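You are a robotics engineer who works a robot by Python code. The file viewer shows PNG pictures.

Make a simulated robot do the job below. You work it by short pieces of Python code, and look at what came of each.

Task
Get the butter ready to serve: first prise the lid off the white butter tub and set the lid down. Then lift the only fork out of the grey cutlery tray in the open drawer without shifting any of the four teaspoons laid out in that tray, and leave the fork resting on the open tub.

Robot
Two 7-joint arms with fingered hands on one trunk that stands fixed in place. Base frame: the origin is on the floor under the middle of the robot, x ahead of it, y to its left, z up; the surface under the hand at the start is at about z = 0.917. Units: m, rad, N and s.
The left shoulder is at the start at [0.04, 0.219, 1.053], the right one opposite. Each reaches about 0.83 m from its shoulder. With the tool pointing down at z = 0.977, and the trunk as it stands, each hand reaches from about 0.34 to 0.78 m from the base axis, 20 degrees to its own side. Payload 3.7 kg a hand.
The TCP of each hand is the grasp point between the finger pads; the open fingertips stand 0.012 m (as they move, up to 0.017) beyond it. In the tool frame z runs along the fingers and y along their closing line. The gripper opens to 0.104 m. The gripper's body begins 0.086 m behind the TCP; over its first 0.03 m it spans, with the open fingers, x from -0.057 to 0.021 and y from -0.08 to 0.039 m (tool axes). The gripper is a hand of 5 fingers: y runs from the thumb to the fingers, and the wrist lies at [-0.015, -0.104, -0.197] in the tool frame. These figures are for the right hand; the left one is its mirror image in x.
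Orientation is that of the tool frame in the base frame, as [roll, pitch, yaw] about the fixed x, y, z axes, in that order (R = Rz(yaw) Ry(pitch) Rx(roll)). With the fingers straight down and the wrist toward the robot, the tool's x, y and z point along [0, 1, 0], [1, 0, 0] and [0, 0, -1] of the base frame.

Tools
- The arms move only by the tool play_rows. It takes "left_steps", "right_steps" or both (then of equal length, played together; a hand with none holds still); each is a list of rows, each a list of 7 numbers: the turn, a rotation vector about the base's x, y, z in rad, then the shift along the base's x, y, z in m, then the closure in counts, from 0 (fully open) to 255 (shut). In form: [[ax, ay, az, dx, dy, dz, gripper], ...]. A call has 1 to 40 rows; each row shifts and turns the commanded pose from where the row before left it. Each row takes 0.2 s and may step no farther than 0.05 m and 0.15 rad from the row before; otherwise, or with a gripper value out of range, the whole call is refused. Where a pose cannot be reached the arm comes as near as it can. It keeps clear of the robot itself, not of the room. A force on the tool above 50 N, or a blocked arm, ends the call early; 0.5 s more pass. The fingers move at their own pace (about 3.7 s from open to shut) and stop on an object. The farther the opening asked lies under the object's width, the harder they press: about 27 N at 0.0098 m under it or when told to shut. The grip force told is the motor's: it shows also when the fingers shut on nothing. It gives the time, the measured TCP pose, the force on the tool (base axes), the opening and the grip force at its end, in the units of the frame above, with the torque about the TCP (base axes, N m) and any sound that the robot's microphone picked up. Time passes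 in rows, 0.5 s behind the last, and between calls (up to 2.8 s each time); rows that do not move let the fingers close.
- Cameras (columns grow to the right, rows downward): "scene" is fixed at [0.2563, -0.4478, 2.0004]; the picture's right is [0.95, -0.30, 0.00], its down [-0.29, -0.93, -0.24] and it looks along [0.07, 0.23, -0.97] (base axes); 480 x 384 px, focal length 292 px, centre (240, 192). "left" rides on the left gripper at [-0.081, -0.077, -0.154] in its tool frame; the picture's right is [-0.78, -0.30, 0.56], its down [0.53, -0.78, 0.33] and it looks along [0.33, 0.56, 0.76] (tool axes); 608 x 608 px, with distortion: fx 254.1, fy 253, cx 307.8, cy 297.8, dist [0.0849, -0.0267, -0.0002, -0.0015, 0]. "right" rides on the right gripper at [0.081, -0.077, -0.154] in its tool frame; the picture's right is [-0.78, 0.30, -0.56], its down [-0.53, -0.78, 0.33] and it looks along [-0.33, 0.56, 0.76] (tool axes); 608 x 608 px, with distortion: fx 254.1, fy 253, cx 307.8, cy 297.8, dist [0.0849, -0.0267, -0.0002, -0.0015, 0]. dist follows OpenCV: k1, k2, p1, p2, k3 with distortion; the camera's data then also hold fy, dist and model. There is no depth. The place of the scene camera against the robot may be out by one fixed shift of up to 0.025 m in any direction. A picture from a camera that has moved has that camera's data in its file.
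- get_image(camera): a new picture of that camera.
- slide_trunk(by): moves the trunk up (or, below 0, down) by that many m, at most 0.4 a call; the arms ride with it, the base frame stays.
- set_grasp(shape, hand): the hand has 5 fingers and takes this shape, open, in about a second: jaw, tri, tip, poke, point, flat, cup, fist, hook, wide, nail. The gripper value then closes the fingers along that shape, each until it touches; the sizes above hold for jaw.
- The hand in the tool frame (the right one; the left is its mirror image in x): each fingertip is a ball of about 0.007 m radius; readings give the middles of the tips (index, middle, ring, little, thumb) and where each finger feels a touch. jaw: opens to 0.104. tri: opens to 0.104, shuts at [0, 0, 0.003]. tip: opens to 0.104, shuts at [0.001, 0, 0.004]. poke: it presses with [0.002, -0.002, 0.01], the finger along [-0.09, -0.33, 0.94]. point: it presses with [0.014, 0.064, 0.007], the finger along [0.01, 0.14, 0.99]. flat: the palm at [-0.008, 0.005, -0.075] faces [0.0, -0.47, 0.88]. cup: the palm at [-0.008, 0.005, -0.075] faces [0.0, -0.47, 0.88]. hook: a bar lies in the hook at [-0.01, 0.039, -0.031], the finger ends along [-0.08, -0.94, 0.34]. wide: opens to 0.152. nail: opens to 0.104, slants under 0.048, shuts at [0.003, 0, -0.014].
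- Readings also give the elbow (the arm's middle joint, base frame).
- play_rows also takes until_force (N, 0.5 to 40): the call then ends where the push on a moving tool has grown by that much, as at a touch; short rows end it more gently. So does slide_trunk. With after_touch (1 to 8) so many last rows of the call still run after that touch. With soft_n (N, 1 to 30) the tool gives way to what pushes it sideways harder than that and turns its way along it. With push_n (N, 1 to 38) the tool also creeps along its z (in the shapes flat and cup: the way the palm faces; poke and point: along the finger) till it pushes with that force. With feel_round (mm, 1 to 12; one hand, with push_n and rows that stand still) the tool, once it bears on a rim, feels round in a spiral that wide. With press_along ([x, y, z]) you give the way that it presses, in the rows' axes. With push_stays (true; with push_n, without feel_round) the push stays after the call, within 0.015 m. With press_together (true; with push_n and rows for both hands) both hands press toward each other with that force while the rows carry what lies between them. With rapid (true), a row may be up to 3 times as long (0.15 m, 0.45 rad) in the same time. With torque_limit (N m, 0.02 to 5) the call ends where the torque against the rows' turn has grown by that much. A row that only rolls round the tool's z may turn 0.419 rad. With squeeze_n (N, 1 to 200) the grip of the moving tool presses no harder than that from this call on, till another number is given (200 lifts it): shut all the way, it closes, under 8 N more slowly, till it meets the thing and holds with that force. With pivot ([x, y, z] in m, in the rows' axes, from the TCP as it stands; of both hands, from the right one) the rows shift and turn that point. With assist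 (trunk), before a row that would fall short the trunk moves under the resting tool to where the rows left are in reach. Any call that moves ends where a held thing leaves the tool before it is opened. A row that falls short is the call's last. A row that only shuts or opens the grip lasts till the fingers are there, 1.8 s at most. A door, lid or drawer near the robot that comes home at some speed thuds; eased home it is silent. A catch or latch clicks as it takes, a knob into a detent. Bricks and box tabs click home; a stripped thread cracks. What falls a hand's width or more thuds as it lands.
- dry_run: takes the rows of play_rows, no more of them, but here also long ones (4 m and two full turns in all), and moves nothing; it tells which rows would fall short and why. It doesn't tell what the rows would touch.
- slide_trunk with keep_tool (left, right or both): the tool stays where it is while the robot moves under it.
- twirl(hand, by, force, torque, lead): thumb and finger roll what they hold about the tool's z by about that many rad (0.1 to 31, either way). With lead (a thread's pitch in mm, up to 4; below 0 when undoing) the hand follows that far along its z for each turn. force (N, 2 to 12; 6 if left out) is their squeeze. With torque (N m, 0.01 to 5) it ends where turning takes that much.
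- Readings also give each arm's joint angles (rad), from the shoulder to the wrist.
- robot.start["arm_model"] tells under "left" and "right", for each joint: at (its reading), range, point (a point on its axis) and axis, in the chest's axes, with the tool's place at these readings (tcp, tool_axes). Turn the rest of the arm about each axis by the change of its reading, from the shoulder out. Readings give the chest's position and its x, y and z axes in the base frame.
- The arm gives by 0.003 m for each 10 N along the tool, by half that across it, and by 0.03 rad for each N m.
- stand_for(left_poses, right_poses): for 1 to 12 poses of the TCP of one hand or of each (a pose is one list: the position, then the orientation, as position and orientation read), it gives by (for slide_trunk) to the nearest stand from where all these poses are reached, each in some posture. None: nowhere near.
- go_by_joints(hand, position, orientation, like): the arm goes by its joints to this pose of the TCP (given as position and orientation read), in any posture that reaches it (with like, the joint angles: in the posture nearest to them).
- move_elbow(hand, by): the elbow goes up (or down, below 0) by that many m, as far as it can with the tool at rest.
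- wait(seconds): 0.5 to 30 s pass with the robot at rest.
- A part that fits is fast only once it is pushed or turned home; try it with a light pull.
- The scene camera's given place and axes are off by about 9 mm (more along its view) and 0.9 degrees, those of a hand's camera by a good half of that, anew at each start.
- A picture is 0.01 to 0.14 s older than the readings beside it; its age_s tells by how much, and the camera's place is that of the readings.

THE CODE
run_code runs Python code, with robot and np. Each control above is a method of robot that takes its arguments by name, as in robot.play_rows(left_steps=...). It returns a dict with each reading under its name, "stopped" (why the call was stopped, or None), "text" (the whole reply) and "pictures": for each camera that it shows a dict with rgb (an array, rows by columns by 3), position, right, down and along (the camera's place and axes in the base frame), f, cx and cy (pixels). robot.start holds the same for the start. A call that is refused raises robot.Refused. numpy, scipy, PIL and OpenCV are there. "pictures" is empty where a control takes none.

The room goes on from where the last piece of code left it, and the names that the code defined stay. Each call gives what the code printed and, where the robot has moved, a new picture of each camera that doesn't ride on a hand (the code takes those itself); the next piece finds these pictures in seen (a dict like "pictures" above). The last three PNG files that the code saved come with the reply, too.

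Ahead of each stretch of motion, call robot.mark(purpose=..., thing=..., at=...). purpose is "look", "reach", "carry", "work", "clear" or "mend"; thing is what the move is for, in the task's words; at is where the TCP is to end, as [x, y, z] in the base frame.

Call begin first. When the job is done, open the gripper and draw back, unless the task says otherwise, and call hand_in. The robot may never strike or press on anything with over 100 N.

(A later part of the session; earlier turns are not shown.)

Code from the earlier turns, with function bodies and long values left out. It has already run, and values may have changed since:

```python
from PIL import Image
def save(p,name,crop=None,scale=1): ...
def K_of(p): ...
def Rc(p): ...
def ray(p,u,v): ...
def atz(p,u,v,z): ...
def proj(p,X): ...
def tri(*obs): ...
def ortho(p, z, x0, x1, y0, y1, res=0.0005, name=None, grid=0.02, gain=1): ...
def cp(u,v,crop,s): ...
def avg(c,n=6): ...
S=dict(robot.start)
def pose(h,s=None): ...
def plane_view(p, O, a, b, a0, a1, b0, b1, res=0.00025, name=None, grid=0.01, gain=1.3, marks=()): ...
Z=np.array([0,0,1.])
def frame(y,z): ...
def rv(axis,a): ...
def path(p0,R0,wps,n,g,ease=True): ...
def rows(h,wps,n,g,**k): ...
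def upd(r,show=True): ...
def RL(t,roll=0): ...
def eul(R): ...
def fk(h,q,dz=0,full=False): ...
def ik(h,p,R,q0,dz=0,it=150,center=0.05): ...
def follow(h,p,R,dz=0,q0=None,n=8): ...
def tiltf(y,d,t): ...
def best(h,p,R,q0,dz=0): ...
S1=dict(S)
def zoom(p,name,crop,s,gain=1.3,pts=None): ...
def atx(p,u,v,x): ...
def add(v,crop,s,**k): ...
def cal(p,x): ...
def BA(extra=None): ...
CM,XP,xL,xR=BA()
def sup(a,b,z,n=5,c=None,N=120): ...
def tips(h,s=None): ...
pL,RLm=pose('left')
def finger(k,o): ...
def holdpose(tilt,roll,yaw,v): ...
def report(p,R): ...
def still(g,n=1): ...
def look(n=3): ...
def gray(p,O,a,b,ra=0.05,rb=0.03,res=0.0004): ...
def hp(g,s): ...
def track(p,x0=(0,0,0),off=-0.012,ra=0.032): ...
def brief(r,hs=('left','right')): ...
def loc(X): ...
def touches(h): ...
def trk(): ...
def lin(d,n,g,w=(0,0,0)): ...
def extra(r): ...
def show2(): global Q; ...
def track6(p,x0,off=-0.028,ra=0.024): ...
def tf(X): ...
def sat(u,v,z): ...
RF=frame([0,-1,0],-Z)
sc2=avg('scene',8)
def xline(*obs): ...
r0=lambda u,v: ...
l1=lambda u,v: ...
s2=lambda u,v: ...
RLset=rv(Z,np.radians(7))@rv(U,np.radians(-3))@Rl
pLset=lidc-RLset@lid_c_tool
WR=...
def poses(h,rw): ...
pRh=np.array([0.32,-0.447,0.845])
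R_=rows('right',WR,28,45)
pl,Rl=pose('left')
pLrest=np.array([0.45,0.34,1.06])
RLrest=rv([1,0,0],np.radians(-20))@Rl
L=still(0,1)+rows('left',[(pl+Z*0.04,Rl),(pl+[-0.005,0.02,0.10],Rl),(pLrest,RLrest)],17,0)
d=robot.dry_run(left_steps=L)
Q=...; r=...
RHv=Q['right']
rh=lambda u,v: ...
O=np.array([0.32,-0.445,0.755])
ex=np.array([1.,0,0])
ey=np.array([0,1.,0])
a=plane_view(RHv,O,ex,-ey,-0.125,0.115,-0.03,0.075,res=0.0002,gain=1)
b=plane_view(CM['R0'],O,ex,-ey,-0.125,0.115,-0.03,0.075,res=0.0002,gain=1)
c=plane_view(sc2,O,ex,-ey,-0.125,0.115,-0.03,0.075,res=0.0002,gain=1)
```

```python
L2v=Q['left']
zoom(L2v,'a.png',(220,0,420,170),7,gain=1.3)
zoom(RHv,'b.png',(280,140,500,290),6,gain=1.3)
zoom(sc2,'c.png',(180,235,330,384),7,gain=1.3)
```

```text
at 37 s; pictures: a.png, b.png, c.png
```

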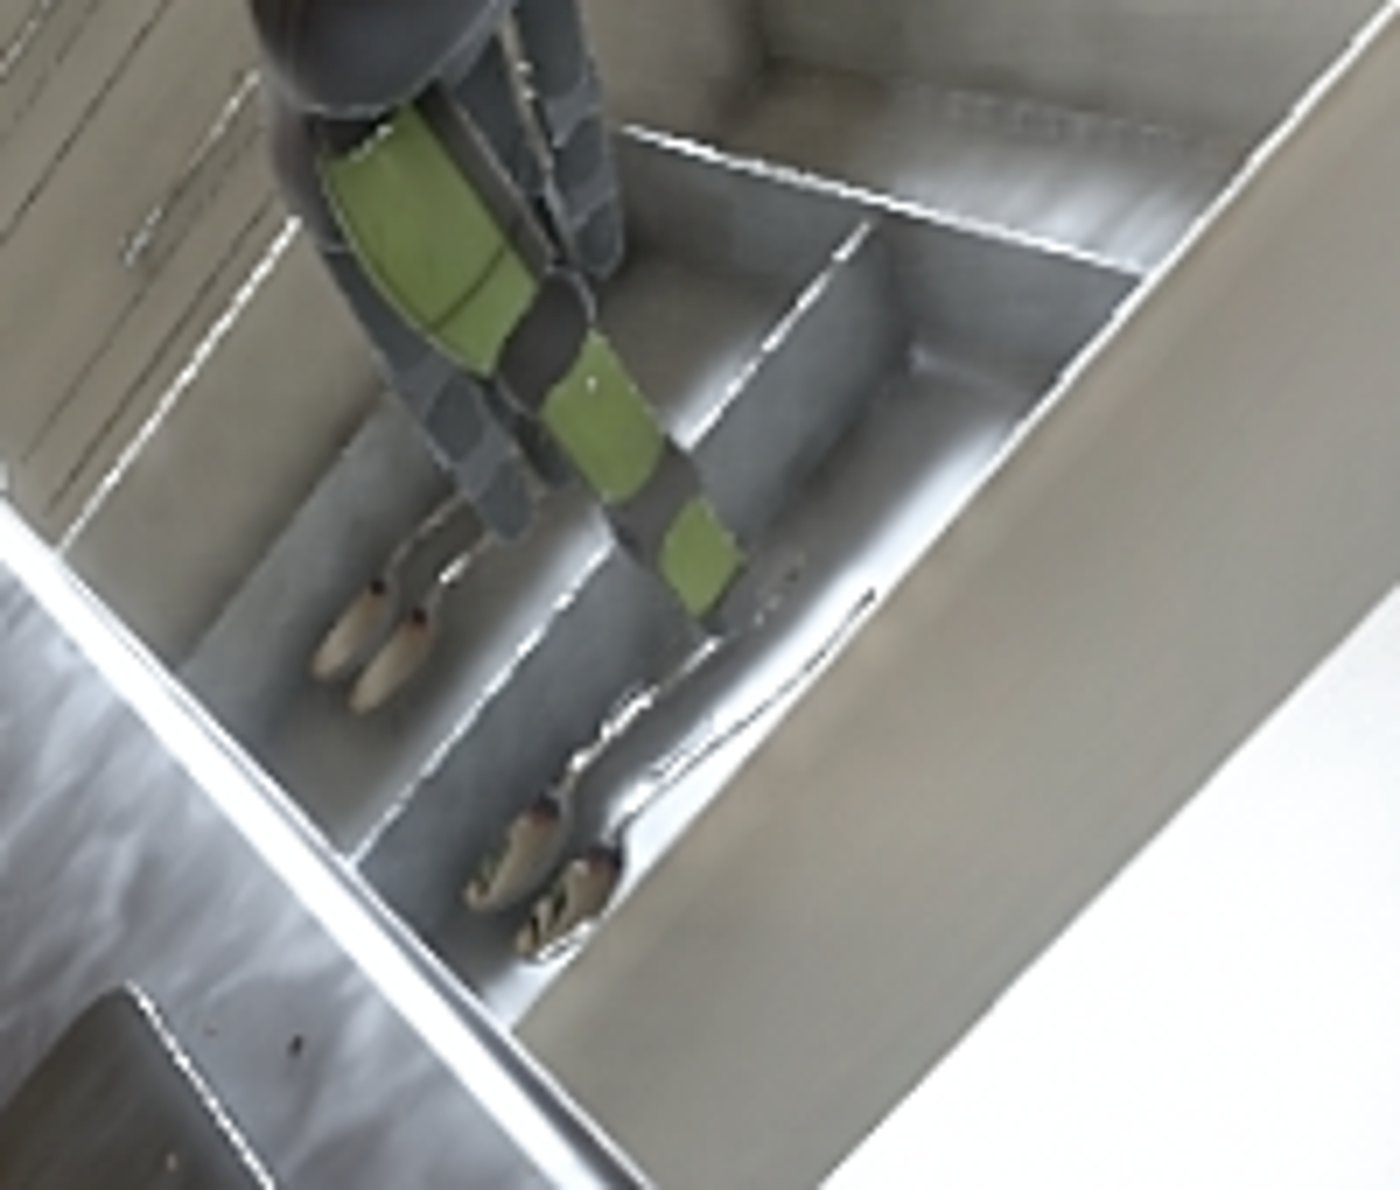

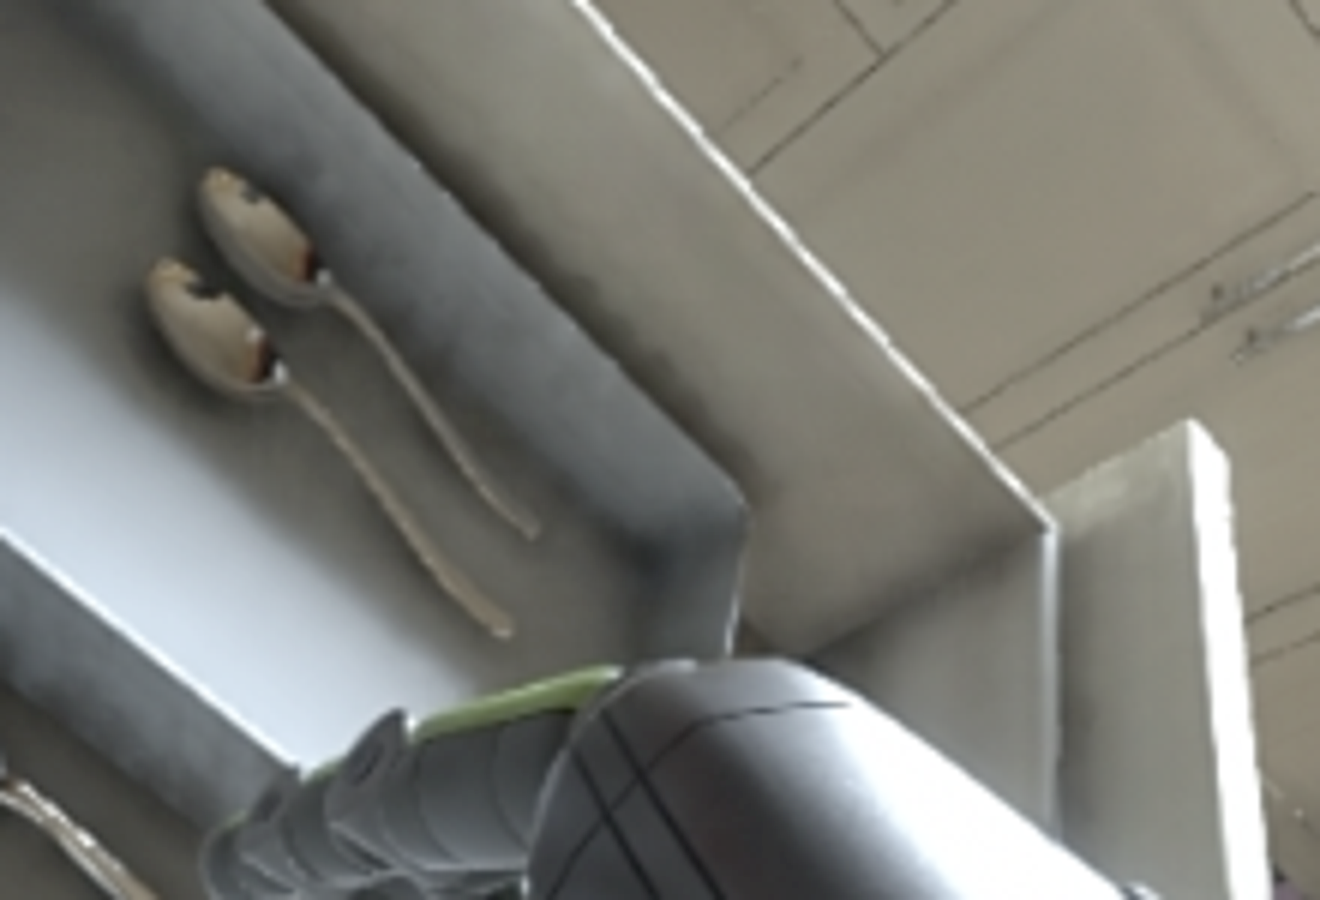

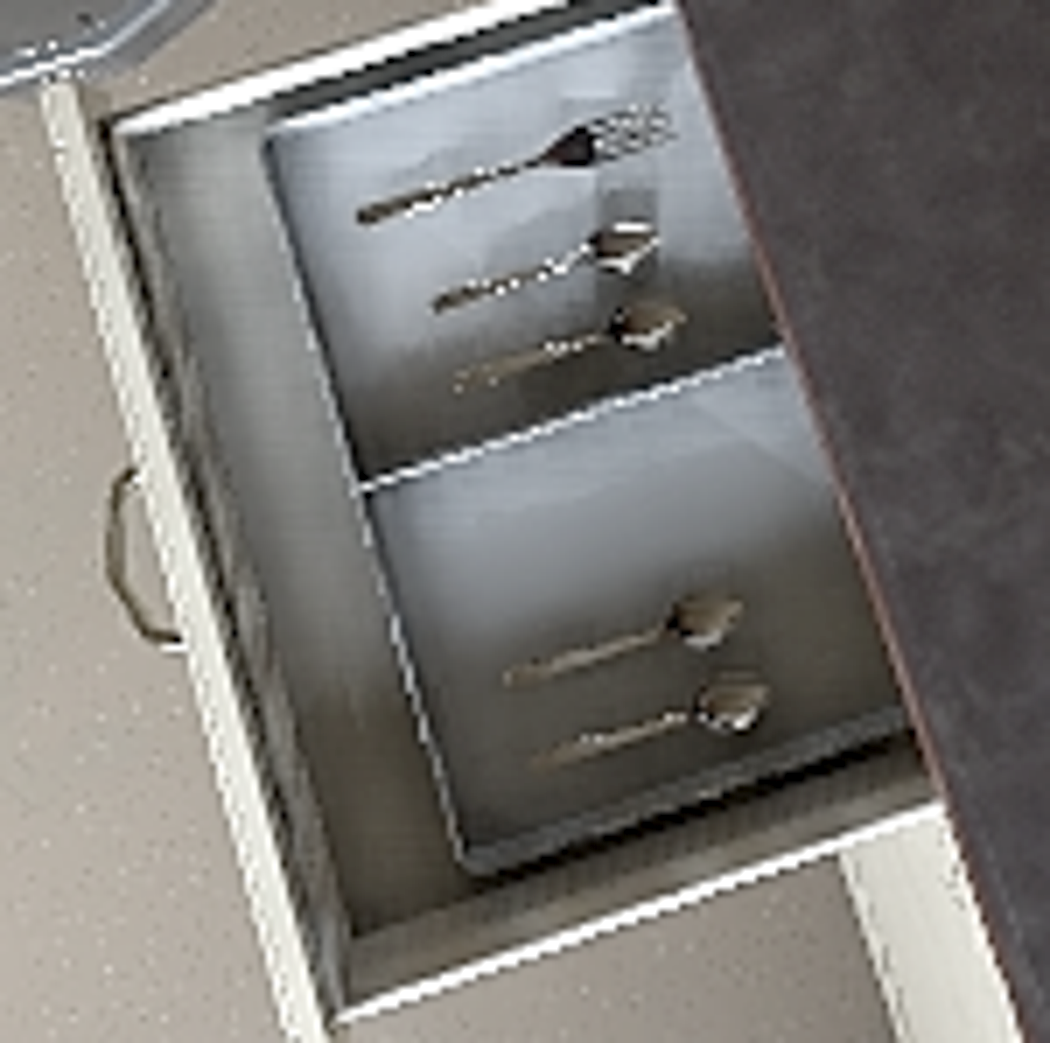

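```python
l2=lambda u,v:(L2v,*cp(u,v,(220,0),7)); rh2=lambda u,v:(RHv,*cp(u,v,(280,140),6))
print('s1 end',tri(rh(1100,742),l2(873,592)))
print('s1 tip',tri(rh(525,330),l2(522,955)))
print('s2 tip',tri(rh(643,155),l2(470,908)))
print('s3 tip',tri(rh2(160,258),l2(355,712)))
print('s4 tip',tri(rh2(212,168),l2(316,678)))
print('right tips in left view',(proj(L2v,tips('right'))+0.5-[220,0])*7)
for z in(.75,.755,.76,.765,.77): print(z,atz(*rh(421,705),z),atz(*rh(700,835),z))
```

```text
s1 end (array([ 0.2508, -0.5107,  0.7516]), [np.float64(0.0003775514695897893), np.float64(0.0003775514695897756)])
s1 tip (array([ 0.3896, -0.5132,  0.7597]), [np.float64(0.00012468330778110098), np.float64(0.00012468330778120119)])
s2 tip (array([ 0.3898, -0.5605,  0.758 ]), [np.float64(0.00028891194433827054), np.float64(0.0002889119443383524)])
s3 tip (array([ 0.3676, -0.7343,  0.7522]), [np.float64(0.0009559647945496296), np.float64(0.0009559647945497756)])
s4 tip (array([ 0.3678, -0.7807,  0.7522]), [np.float64(0.0012456960391990183), np.float64(0.0012456960391990237)])
right tips in left view [[514.5247 504.2624]
 [561.0212 454.9064]
 [597.5811 381.1778]
 [605.1928 237.939 ]
 [725.0875 599.8989]]
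0.75 [ 0.3705 -0.4515  0.75  ] [ 0.3198 -0.4545  0.75  ]
0.755 [ 0.3711 -0.4499  0.755 ] [ 0.3215 -0.4529  0.755 ]
0.76 [ 0.3717 -0.4483  0.76  ] [ 0.3231 -0.4512  0.76  ]
0.765 [ 0.3724 -0.4468  0.765 ] [ 0.3248 -0.4496  0.765 ]
0.77 [ 0.373  -0.4452  0.77  ] [ 0.3264 -0.4479  0.77  ]
at 37 s; pictures: none, as the robot has not moved
```

```python
pF=np.array([0.319,-0.451,0.763])
robot.mark(purpose='reach',thing='fork',at=[float(x) for x in pF])
r=brief(robot.set_grasp(shape='tri',hand='right'),('right',)); print(S['right_fingertips'])
pl,Rl=pose('left')
L=rows('left',[(pl+Z*0.04,Rl),(pl+[-0.005,0.02,0.10],Rl),(pLrest,RLrest)],18,0)
R_=rows('right',[(pF+Z*0.027,RF)],18,190)
r=brief(robot.play_rows(left_steps=L,right_steps=R_)); print(S['right_fingertips']); print(tips('right'))
Q=look(4); QA=Q; SA=dict(S)
save(Q['left'],'a.png',scale=2)
zoom(Q['right'],'b.png',(90,160,450,460),4,gain=1.1,pts=proj(Q['right'],tips('right')))
```

```text
t 37.6 stopped None {}
  right [0.3194, -0.4476, 0.8454] [3.139, 0.001, 0.006] F [-0.9, 1.0, -0.6] M [-0.02, -0.03, 0.01] open 0.1013 grip 0.1 touch None
[[0.0081, 0.0593, 0.0019], [-0.009, 0.0595, 0.0042], [-0.0252, -0.0063, -0.0509], [-0.0358, -0.009, -0.0565], [0.0002, -0.0609, 0.0023]]
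t 42.4 stopped None {}
  left [0.4517, 0.3399, 1.0602] [2.825, -0.043, -0.118] F [-0.6, 0.0, 0.0] M [0.03, 0.01, 0.02] open 0.0977 grip 0.0 touch None
  right [0.3194, -0.4506, 0.7904] [3.137, 0.0, 0.006] F [0.2, -0.4, 0.3] M [0.0, 0.0, 0.05] open 0.0266 grip 0.2 touch None
[[0.0088, 0.0198, 0.0045], [-0.0092, 0.0199, 0.0038], [-0.025, -0.0073, -0.055], [-0.0378, -0.0081, -0.0625], [0.0003, -0.0206, 0.0031]]
[[ 0.3283 -0.4704  0.786 ]
 [ 0.3103 -0.4706  0.7867]
 [ 0.2944 -0.4432  0.8454]
 [ 0.2816 -0.4424  0.8529]
 [ 0.3196 -0.43    0.7872]]
at 43 s; pictures: scene, a.png, b.png
```

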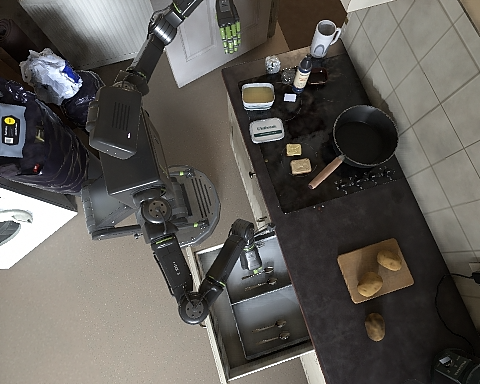

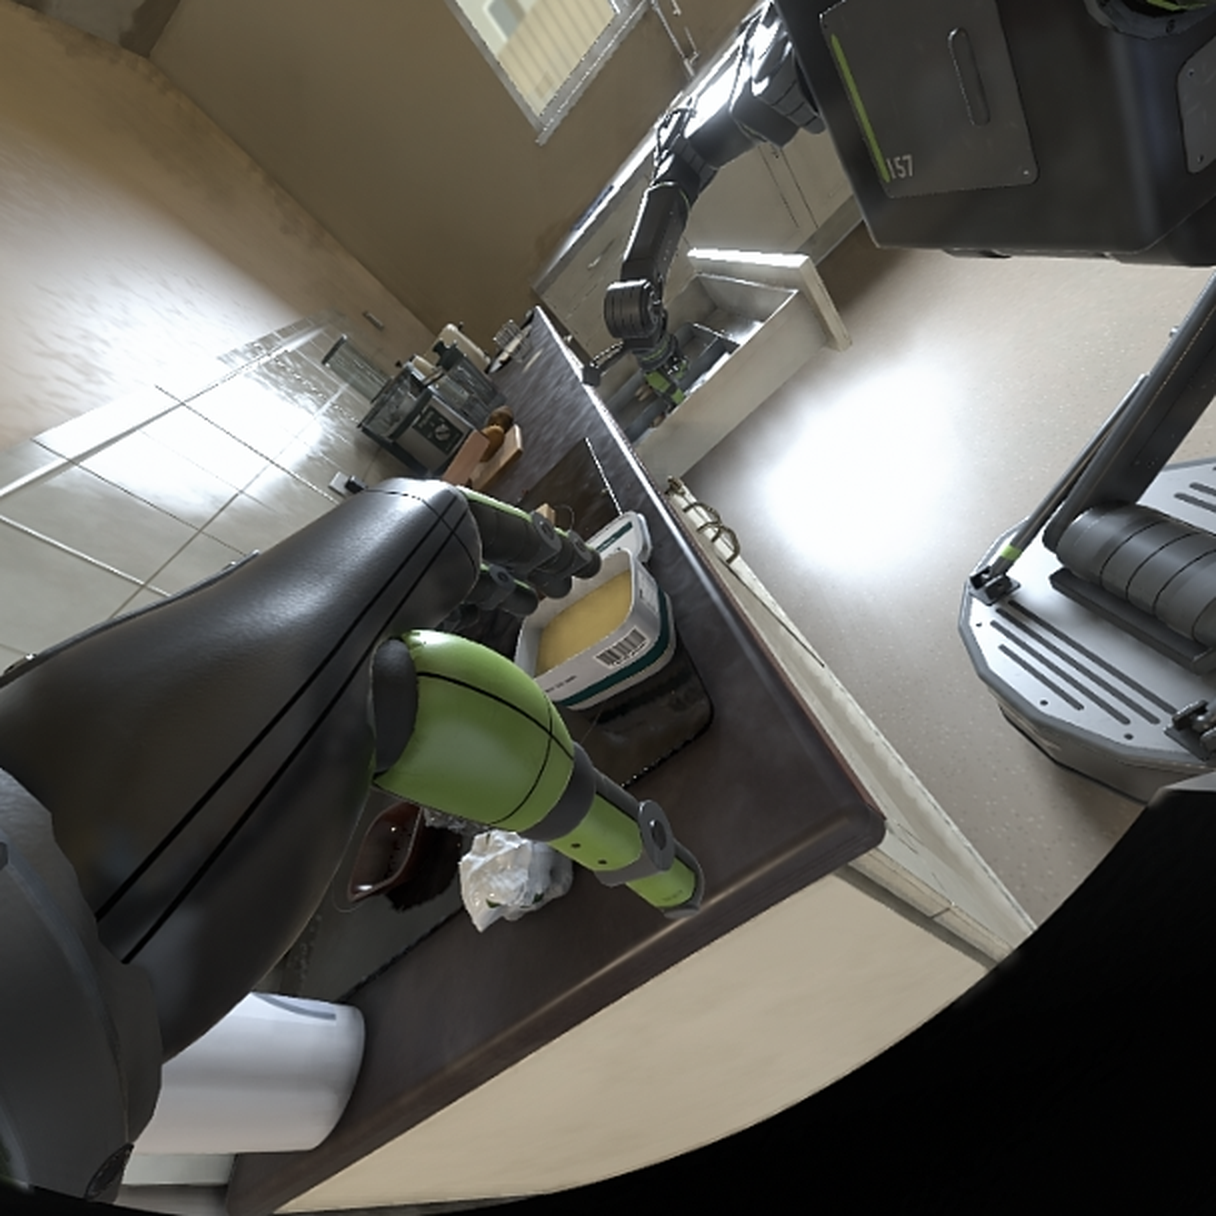

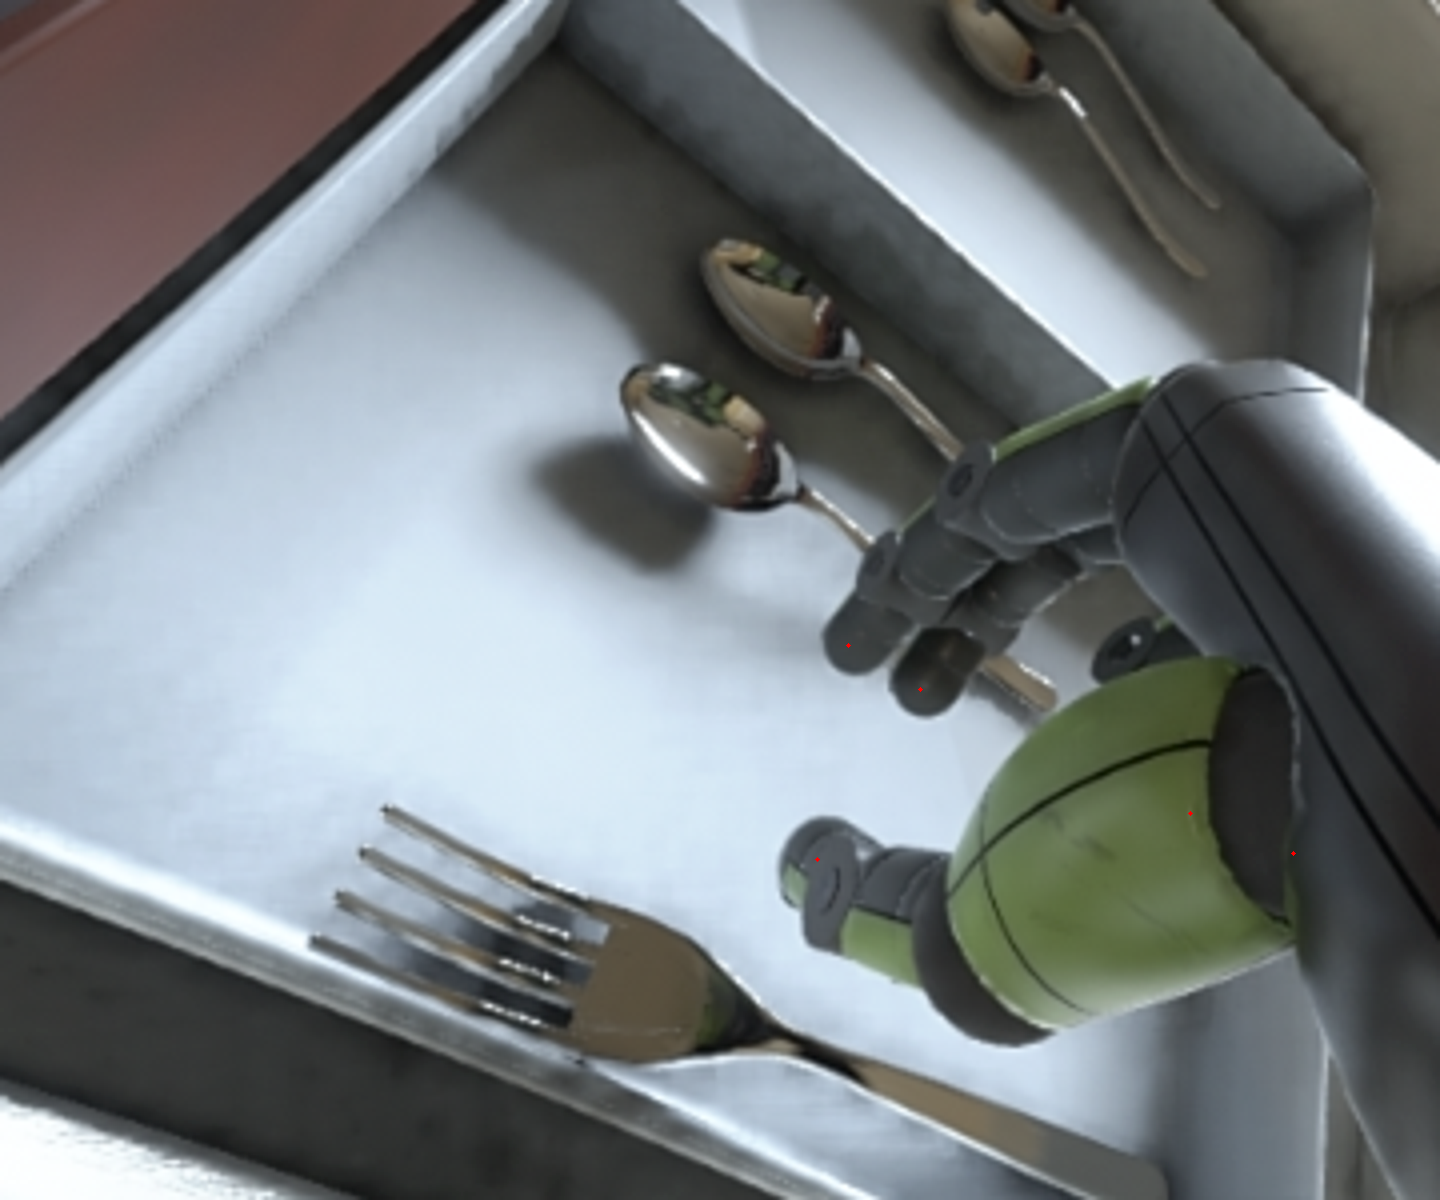

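```python
print(r['text'])
sc3=avg('scene',8)
zoom(sc3,'a.png',(175,215,330,384),7,gain=1.3)
O=np.array([0.32,-0.445,0.755])
a=plane_view(RHv,O,ex,-ey,-0.15,0.15,-0.10,0.14,res=0.0004,gain=1)
b=plane_view(Q['right'],O,ex,-ey,-0.15,0.15,-0.10,0.14,res=0.0004,gain=1)
Image.fromarray(np.concatenate([a,b],1)).save('b.png')
save(Q['right'],'c.png',scale=2)
```

```text
t: 42.4
left_position: [0.4517, 0.3399, 1.0602]
left_orientation: [2.825, -0.043, -0.118]
left_ft_force: [-0.6, 0.0, 0.0]
left_moment: [0.03, 0.01, 0.02]
left_opening: 0.0977
left_grasp_force: 0.0
left_shape: jaw
left_fingertips: [[-0.0061, 0.0579, 0.0027], [0.0116, 0.0588, 0.0039], [0.0278, 0.0602, 0.0004], [0.043, 0.056, -0.019], [-0.0008, -0.0589, 0.0014]]
left_joint angles: [1.496, 0.958, -0.763, 1.084, 2.231, -2.0, -1.147]
left_elbow: [0.2323, 0.4687, 1.0549]
right_position: [0.3194, -0.4506, 0.7904]
right_orientation: [3.137, 0.0, 0.006]
right_ft_force: [0.2, -0.4, 0.3]
right_moment: [0.0, 0.0, 0.05]
right_opening: 0.0266
right_grasp_force: 0.2
right_shape: tri
right_fingertips: [[0.0088, 0.0198, 0.0045], [-0.0092, 0.0199, 0.0038], [-0.025, -0.0073, -0.055], [-0.0378, -0.0081, -0.0625], [0.0003, -0.0206, 0.0031]]
right_joint angles: [1.114, 1.487, -1.347, 2.253, -2.218, 1.866, -0.838]
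right_elbow: [0.0824, -0.534, 1.0358]
left joints allow a turn about the tool's z of: [0.175, -4.014]
right joints allow a turn about the tool's z of: [4.363, -1.571]
trunk travel left (down, up): [-0.29, 0.181]
chest position: [0.0019, -0.0001, 1.0528]
chest axes: [[1.0, 0.0, -0.0009], [0.0, 1.0, 0.0001], [0.0009, -0.0001, 1.0]]
at 46 s; pictures: a.png, b.png, c.png
```

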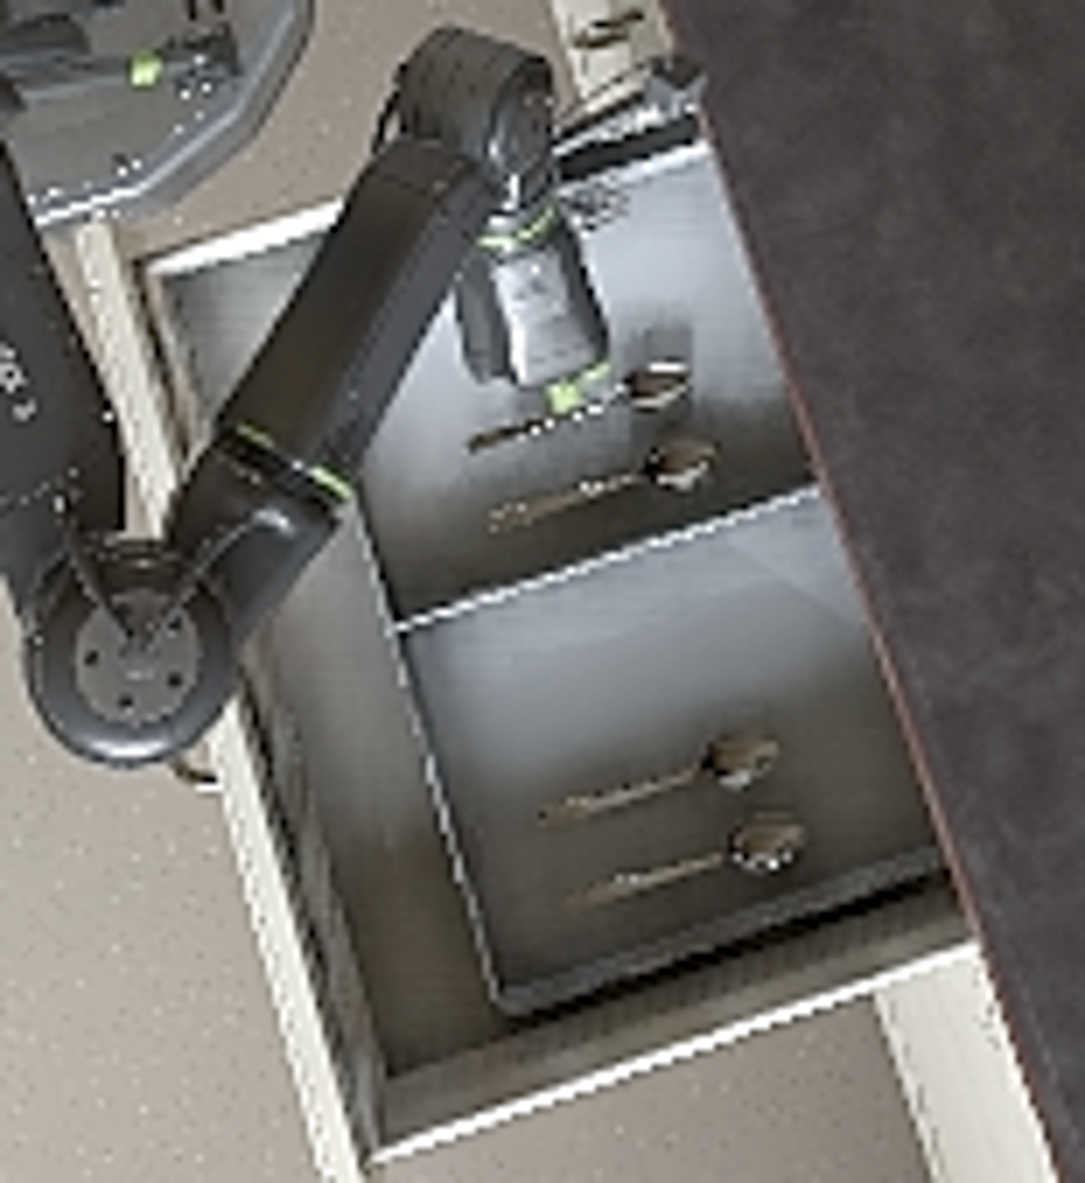

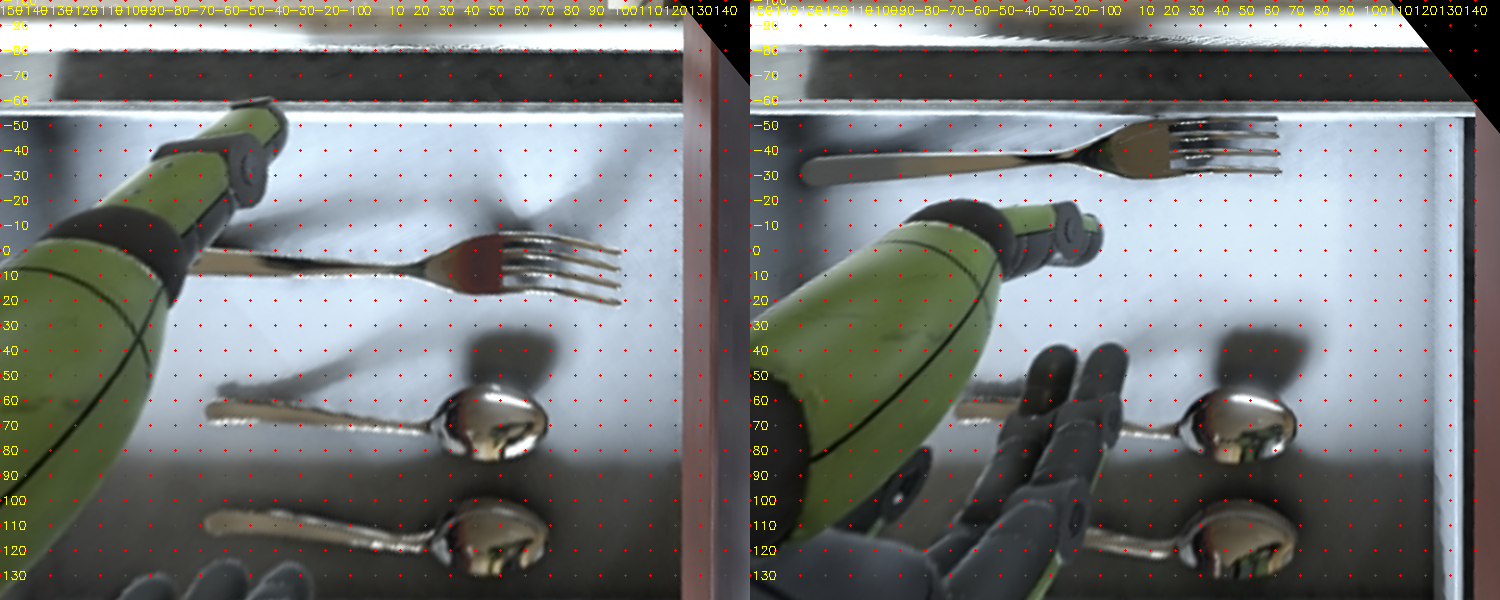

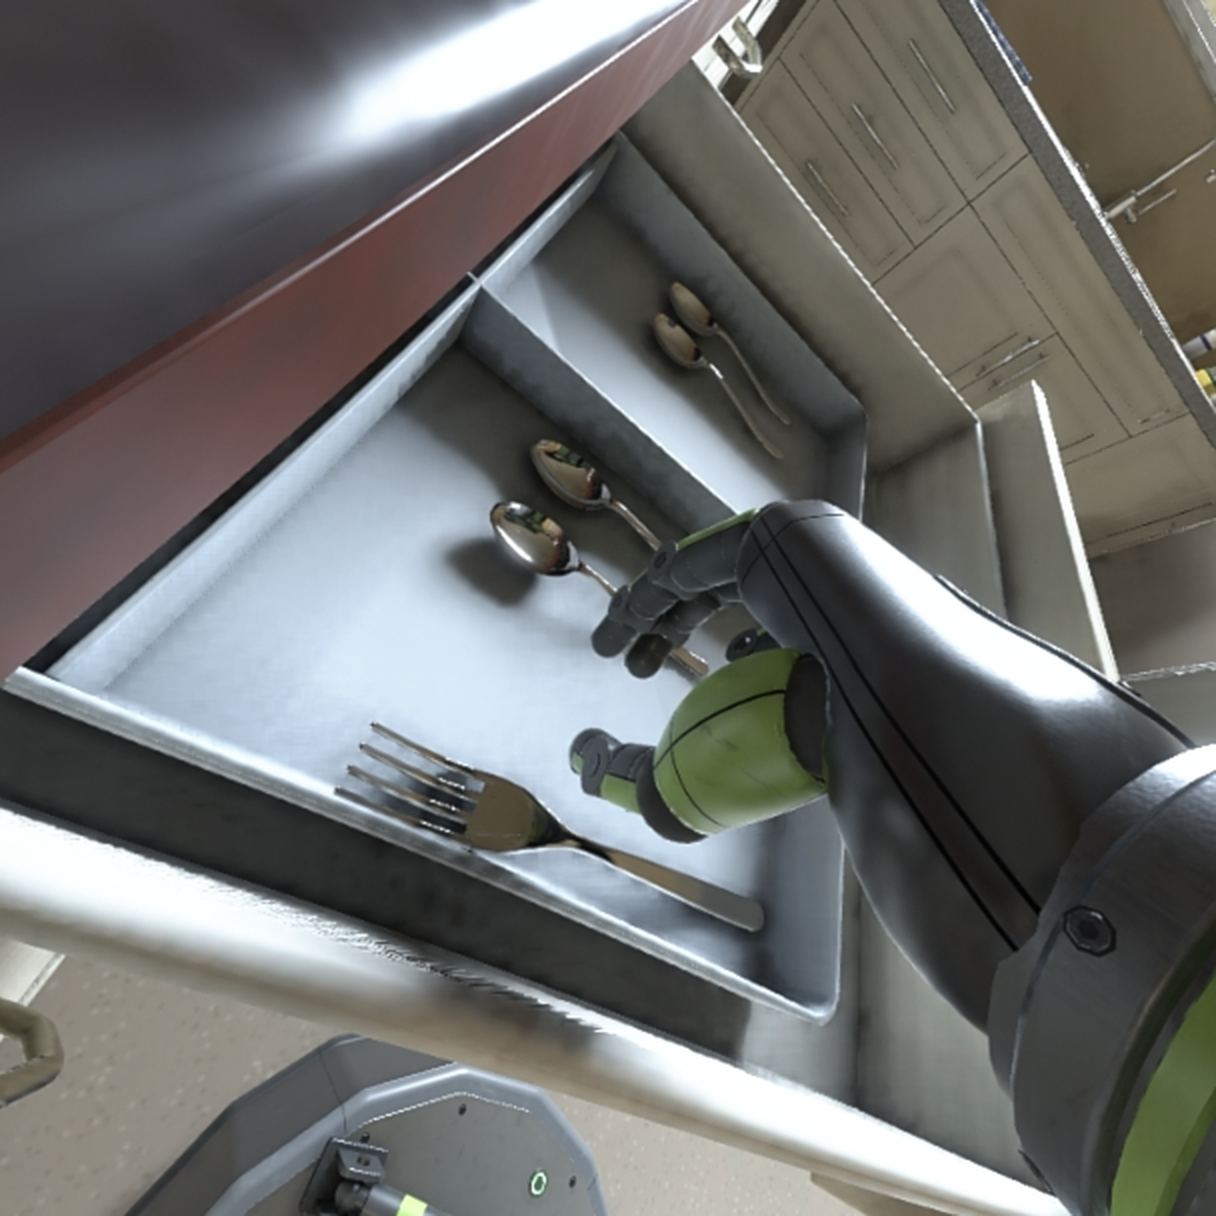

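```python
Q=look(6); RB=Q['right']
print('diff',np.abs(RB['rgb'].astype(float)-QA['right']['rgb'])[350:470,160:390].mean())
pr,Rr=pose('right'); ft=np.array(S['right_fingertips'])
plane_view(RB,pr,Rr[:,1],Rr[:,2],-0.1,0.1,-0.14,0.03,name='a.png',res=0.0002,marks=[(ft[4,1],ft[4,2],0.007)])
plane_view(RB,np.array([0.28,-0.40,0.757]),ex,-ey,-0.12,0.12,-0.06,0.04,res=0.0002,gain=1.1,name='b.png')
zoom(RB,'c.png',(0,300,450,608),3,gain=1.1)
def atplane(p,u,v,O,n):
    o,d=ray(p,u,v); return o+d*((O-o)@n)/(d@n)
rb=lambda u,v:(RB,*cp(u,v,(90,160),4))
for x in(0.006,0.009,0.012): print('IP cap',Rr.T@(atplane(*rb(830,888),pr+x*Rr[:,0],Rr[:,0])-pr))
print('idx DIP',Rr.T@(atplane(*rb(877,565),pr+0.016*Rr[:,0],Rr[:,0])-pr),'PIP',Rr.T@(atplane(*rb(962,480),pr+0.018*Rr[:,0],Rr[:,0])-pr))
f2=lambda p,u,v:(p,*cp(u,v,(0,0),2))
print('tray corner',tri(f2(RB,824,1022),f2(RHv,722,974)))
print('divider top',xline(f2(RB,610,405),f2(RHv,560,458),l2(500,700)))
print('left thumb IP',RLm.T@(tri((CM['L1'],*cp(397,710,(250,280),5)),(CM['R1'],*cp(205,600,(0,80),3)))[0]-pL))
p1,R1_=pose('right',S1)
print('right thumb IP wide',R1_.T@(tri((CM['L1'],*cp(702,448,(240,160),6)),(CM['R1'],*cp(866,1108,(0,80),3)))[0]-p1))
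print('right thenar cross',R1_.T@(tri((CM['L1'],*cp(457,348,(240,160),6)),(CM['R1'],*cp(1050,872,(0,80),3)))[0]-p1))
```

```text
diff 6.343055555555556
IP cap [ 0.006  -0.0298 -0.0152]
IP cap [ 0.009  -0.0315 -0.0208]
IP cap [ 0.012  -0.0333 -0.0263]
idx DIP [ 0.016   0.0289 -0.0104] PIP [ 0.018   0.0364 -0.0351]
tray corner (array([ 0.1896, -0.3871,  0.7875]), [np.float64(0.0009259157818349271), np.float64(0.0009259157818349037)])
divider top (array([-0.597 ,  0.7755]), array([ 0.0004, -0.0003, -0.0002]))
left thumb IP [-0.0099 -0.0541 -0.019 ]
right thumb IP wide [ 0.0089 -0.0657 -0.0294]
right thenar cross [ 0.0158 -0.0372 -0.0707]
at 48 s; pictures: a.png, b.png, c.png
```

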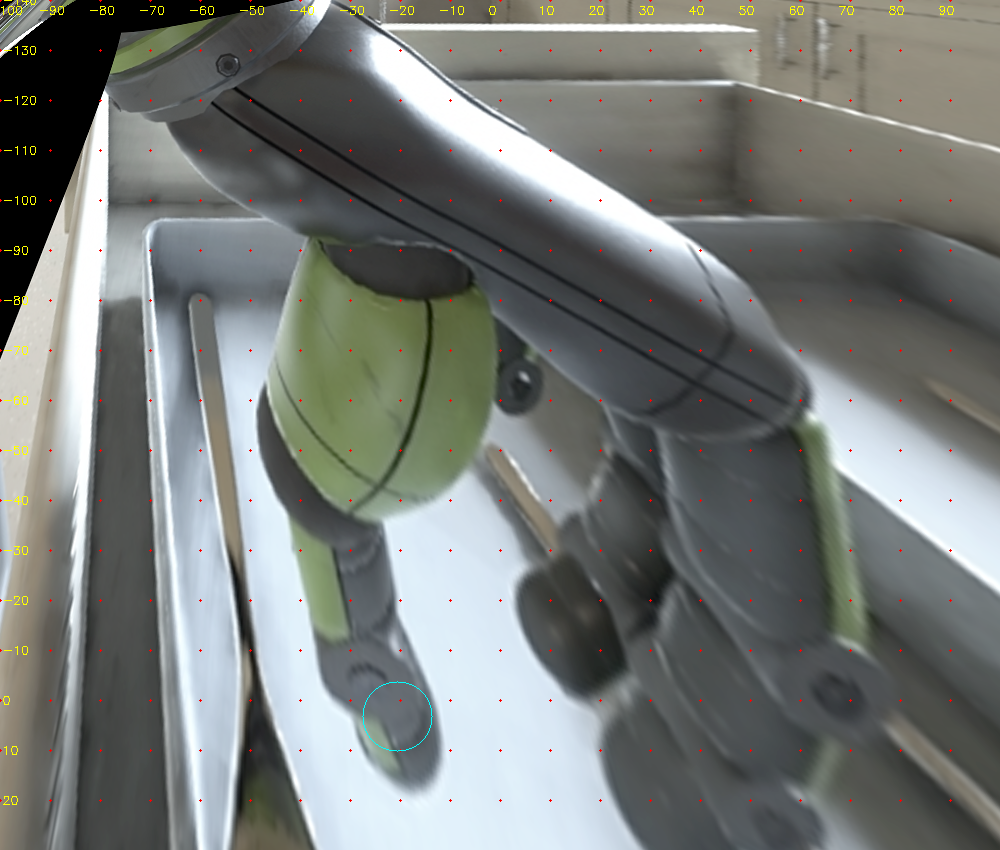

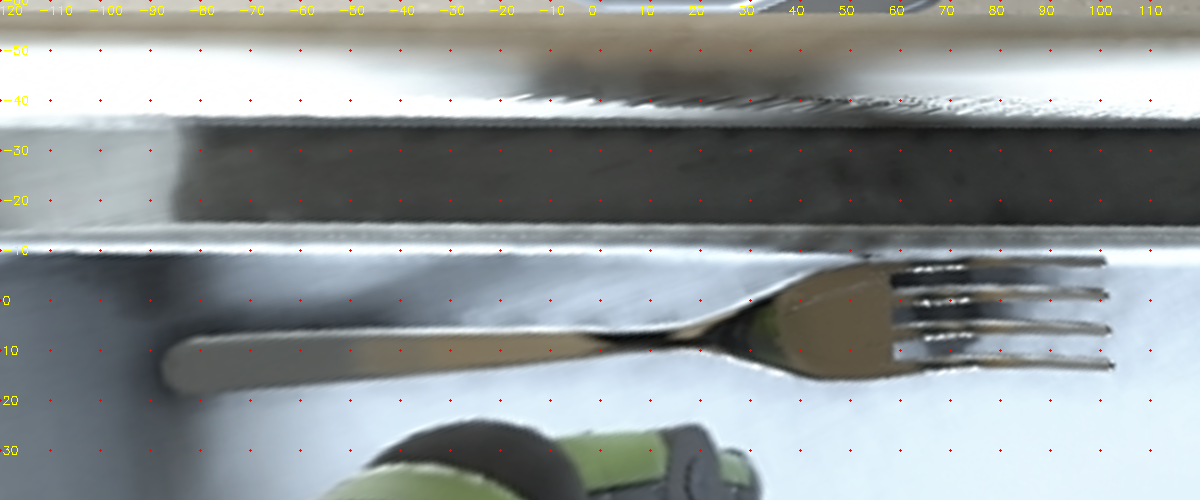

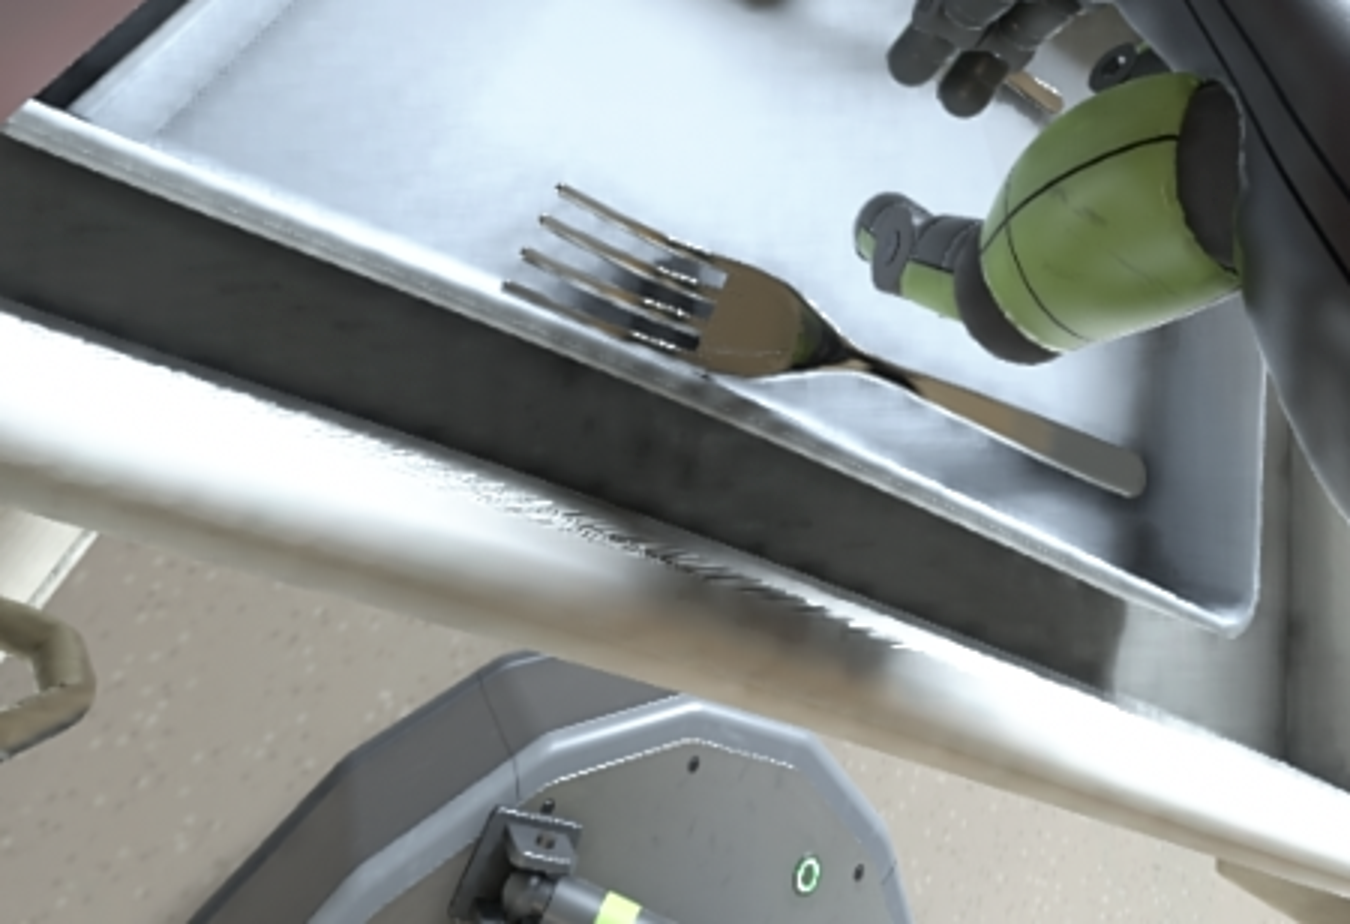

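```python
def Rtilt(t,yaw=0): return rv(Z,np.radians(yaw))@rv([1,0,0],np.radians(t))@RF
th=np.array([0,-0.014,0.003]); gF=222
R21=Rtilt(21); print(R21)
pPre=np.array([0.289,-0.403,0.778])-R21@th; print(pPre)
R_=rows('right',[(pPre,R21)],8,gF)
d=robot.dry_run(right_steps=R_); print(d['text'])
robot.mark(purpose='reach',thing='fork',at=[float(x) for x in pPre])
if d['text'].startswith('every') and R21[1,2]>0:
    r=brief(robot.play_rows(right_steps=R_,until_force=2.5),('right',))
print(tips('right')); print(S['right_fingertips'])
def forkview(z=0.76):
    global RB
    RB=cal(avg('right',4),xR)
    zoom(RB,'a.png',(140,200,420,440),5,gain=1.2,pts=proj(RB,tips('right')[[0,1,4]]))
    plane_view(RB,np.array([0.28,-0.40,z]),ex,-ey,-0.12,0.12,-0.04,0.14,res=0.0002,gain=1.1,name='b.png')
forkview()
```

```text
[[ 1.      0.      0.    ]
 [ 0.     -0.9336  0.3584]
 [ 0.     -0.3584 -0.9336]]
[ 0.289  -0.4171  0.7758]
every row is in reach
right fingertips at the last pose, as now bent (base frame): [[0.298, -0.435, 0.764], [0.28, -0.435, 0.764], [0.264, -0.431, 0.829], [0.252, -0.432, 0.836], [0.289, -0.397, 0.78]]
t 53.7 stopped None {}
  right [0.2881, -0.4191, 0.7746] [-2.765, 0.002, -0.003] F [0.1, -0.5, -0.7] M [0.0, -0.01, 0.02] open 0.0132 grip 0.0 touch None
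[[ 0.2971 -0.4298  0.7662]
 [ 0.2795 -0.4295  0.7664]
 [ 0.2632 -0.4325  0.8285]
 [ 0.2522 -0.4343  0.8345]
 [ 0.2884 -0.4043  0.7773]]
[[0.009, 0.013, 0.0039], [-0.0086, 0.0127, 0.0038], [-0.025, -0.0073, -0.055], [-0.036, -0.0078, -0.0613], [0.0003, -0.0148, 0.0029]]
at 54 s; pictures: scene, a.png, b.png
```

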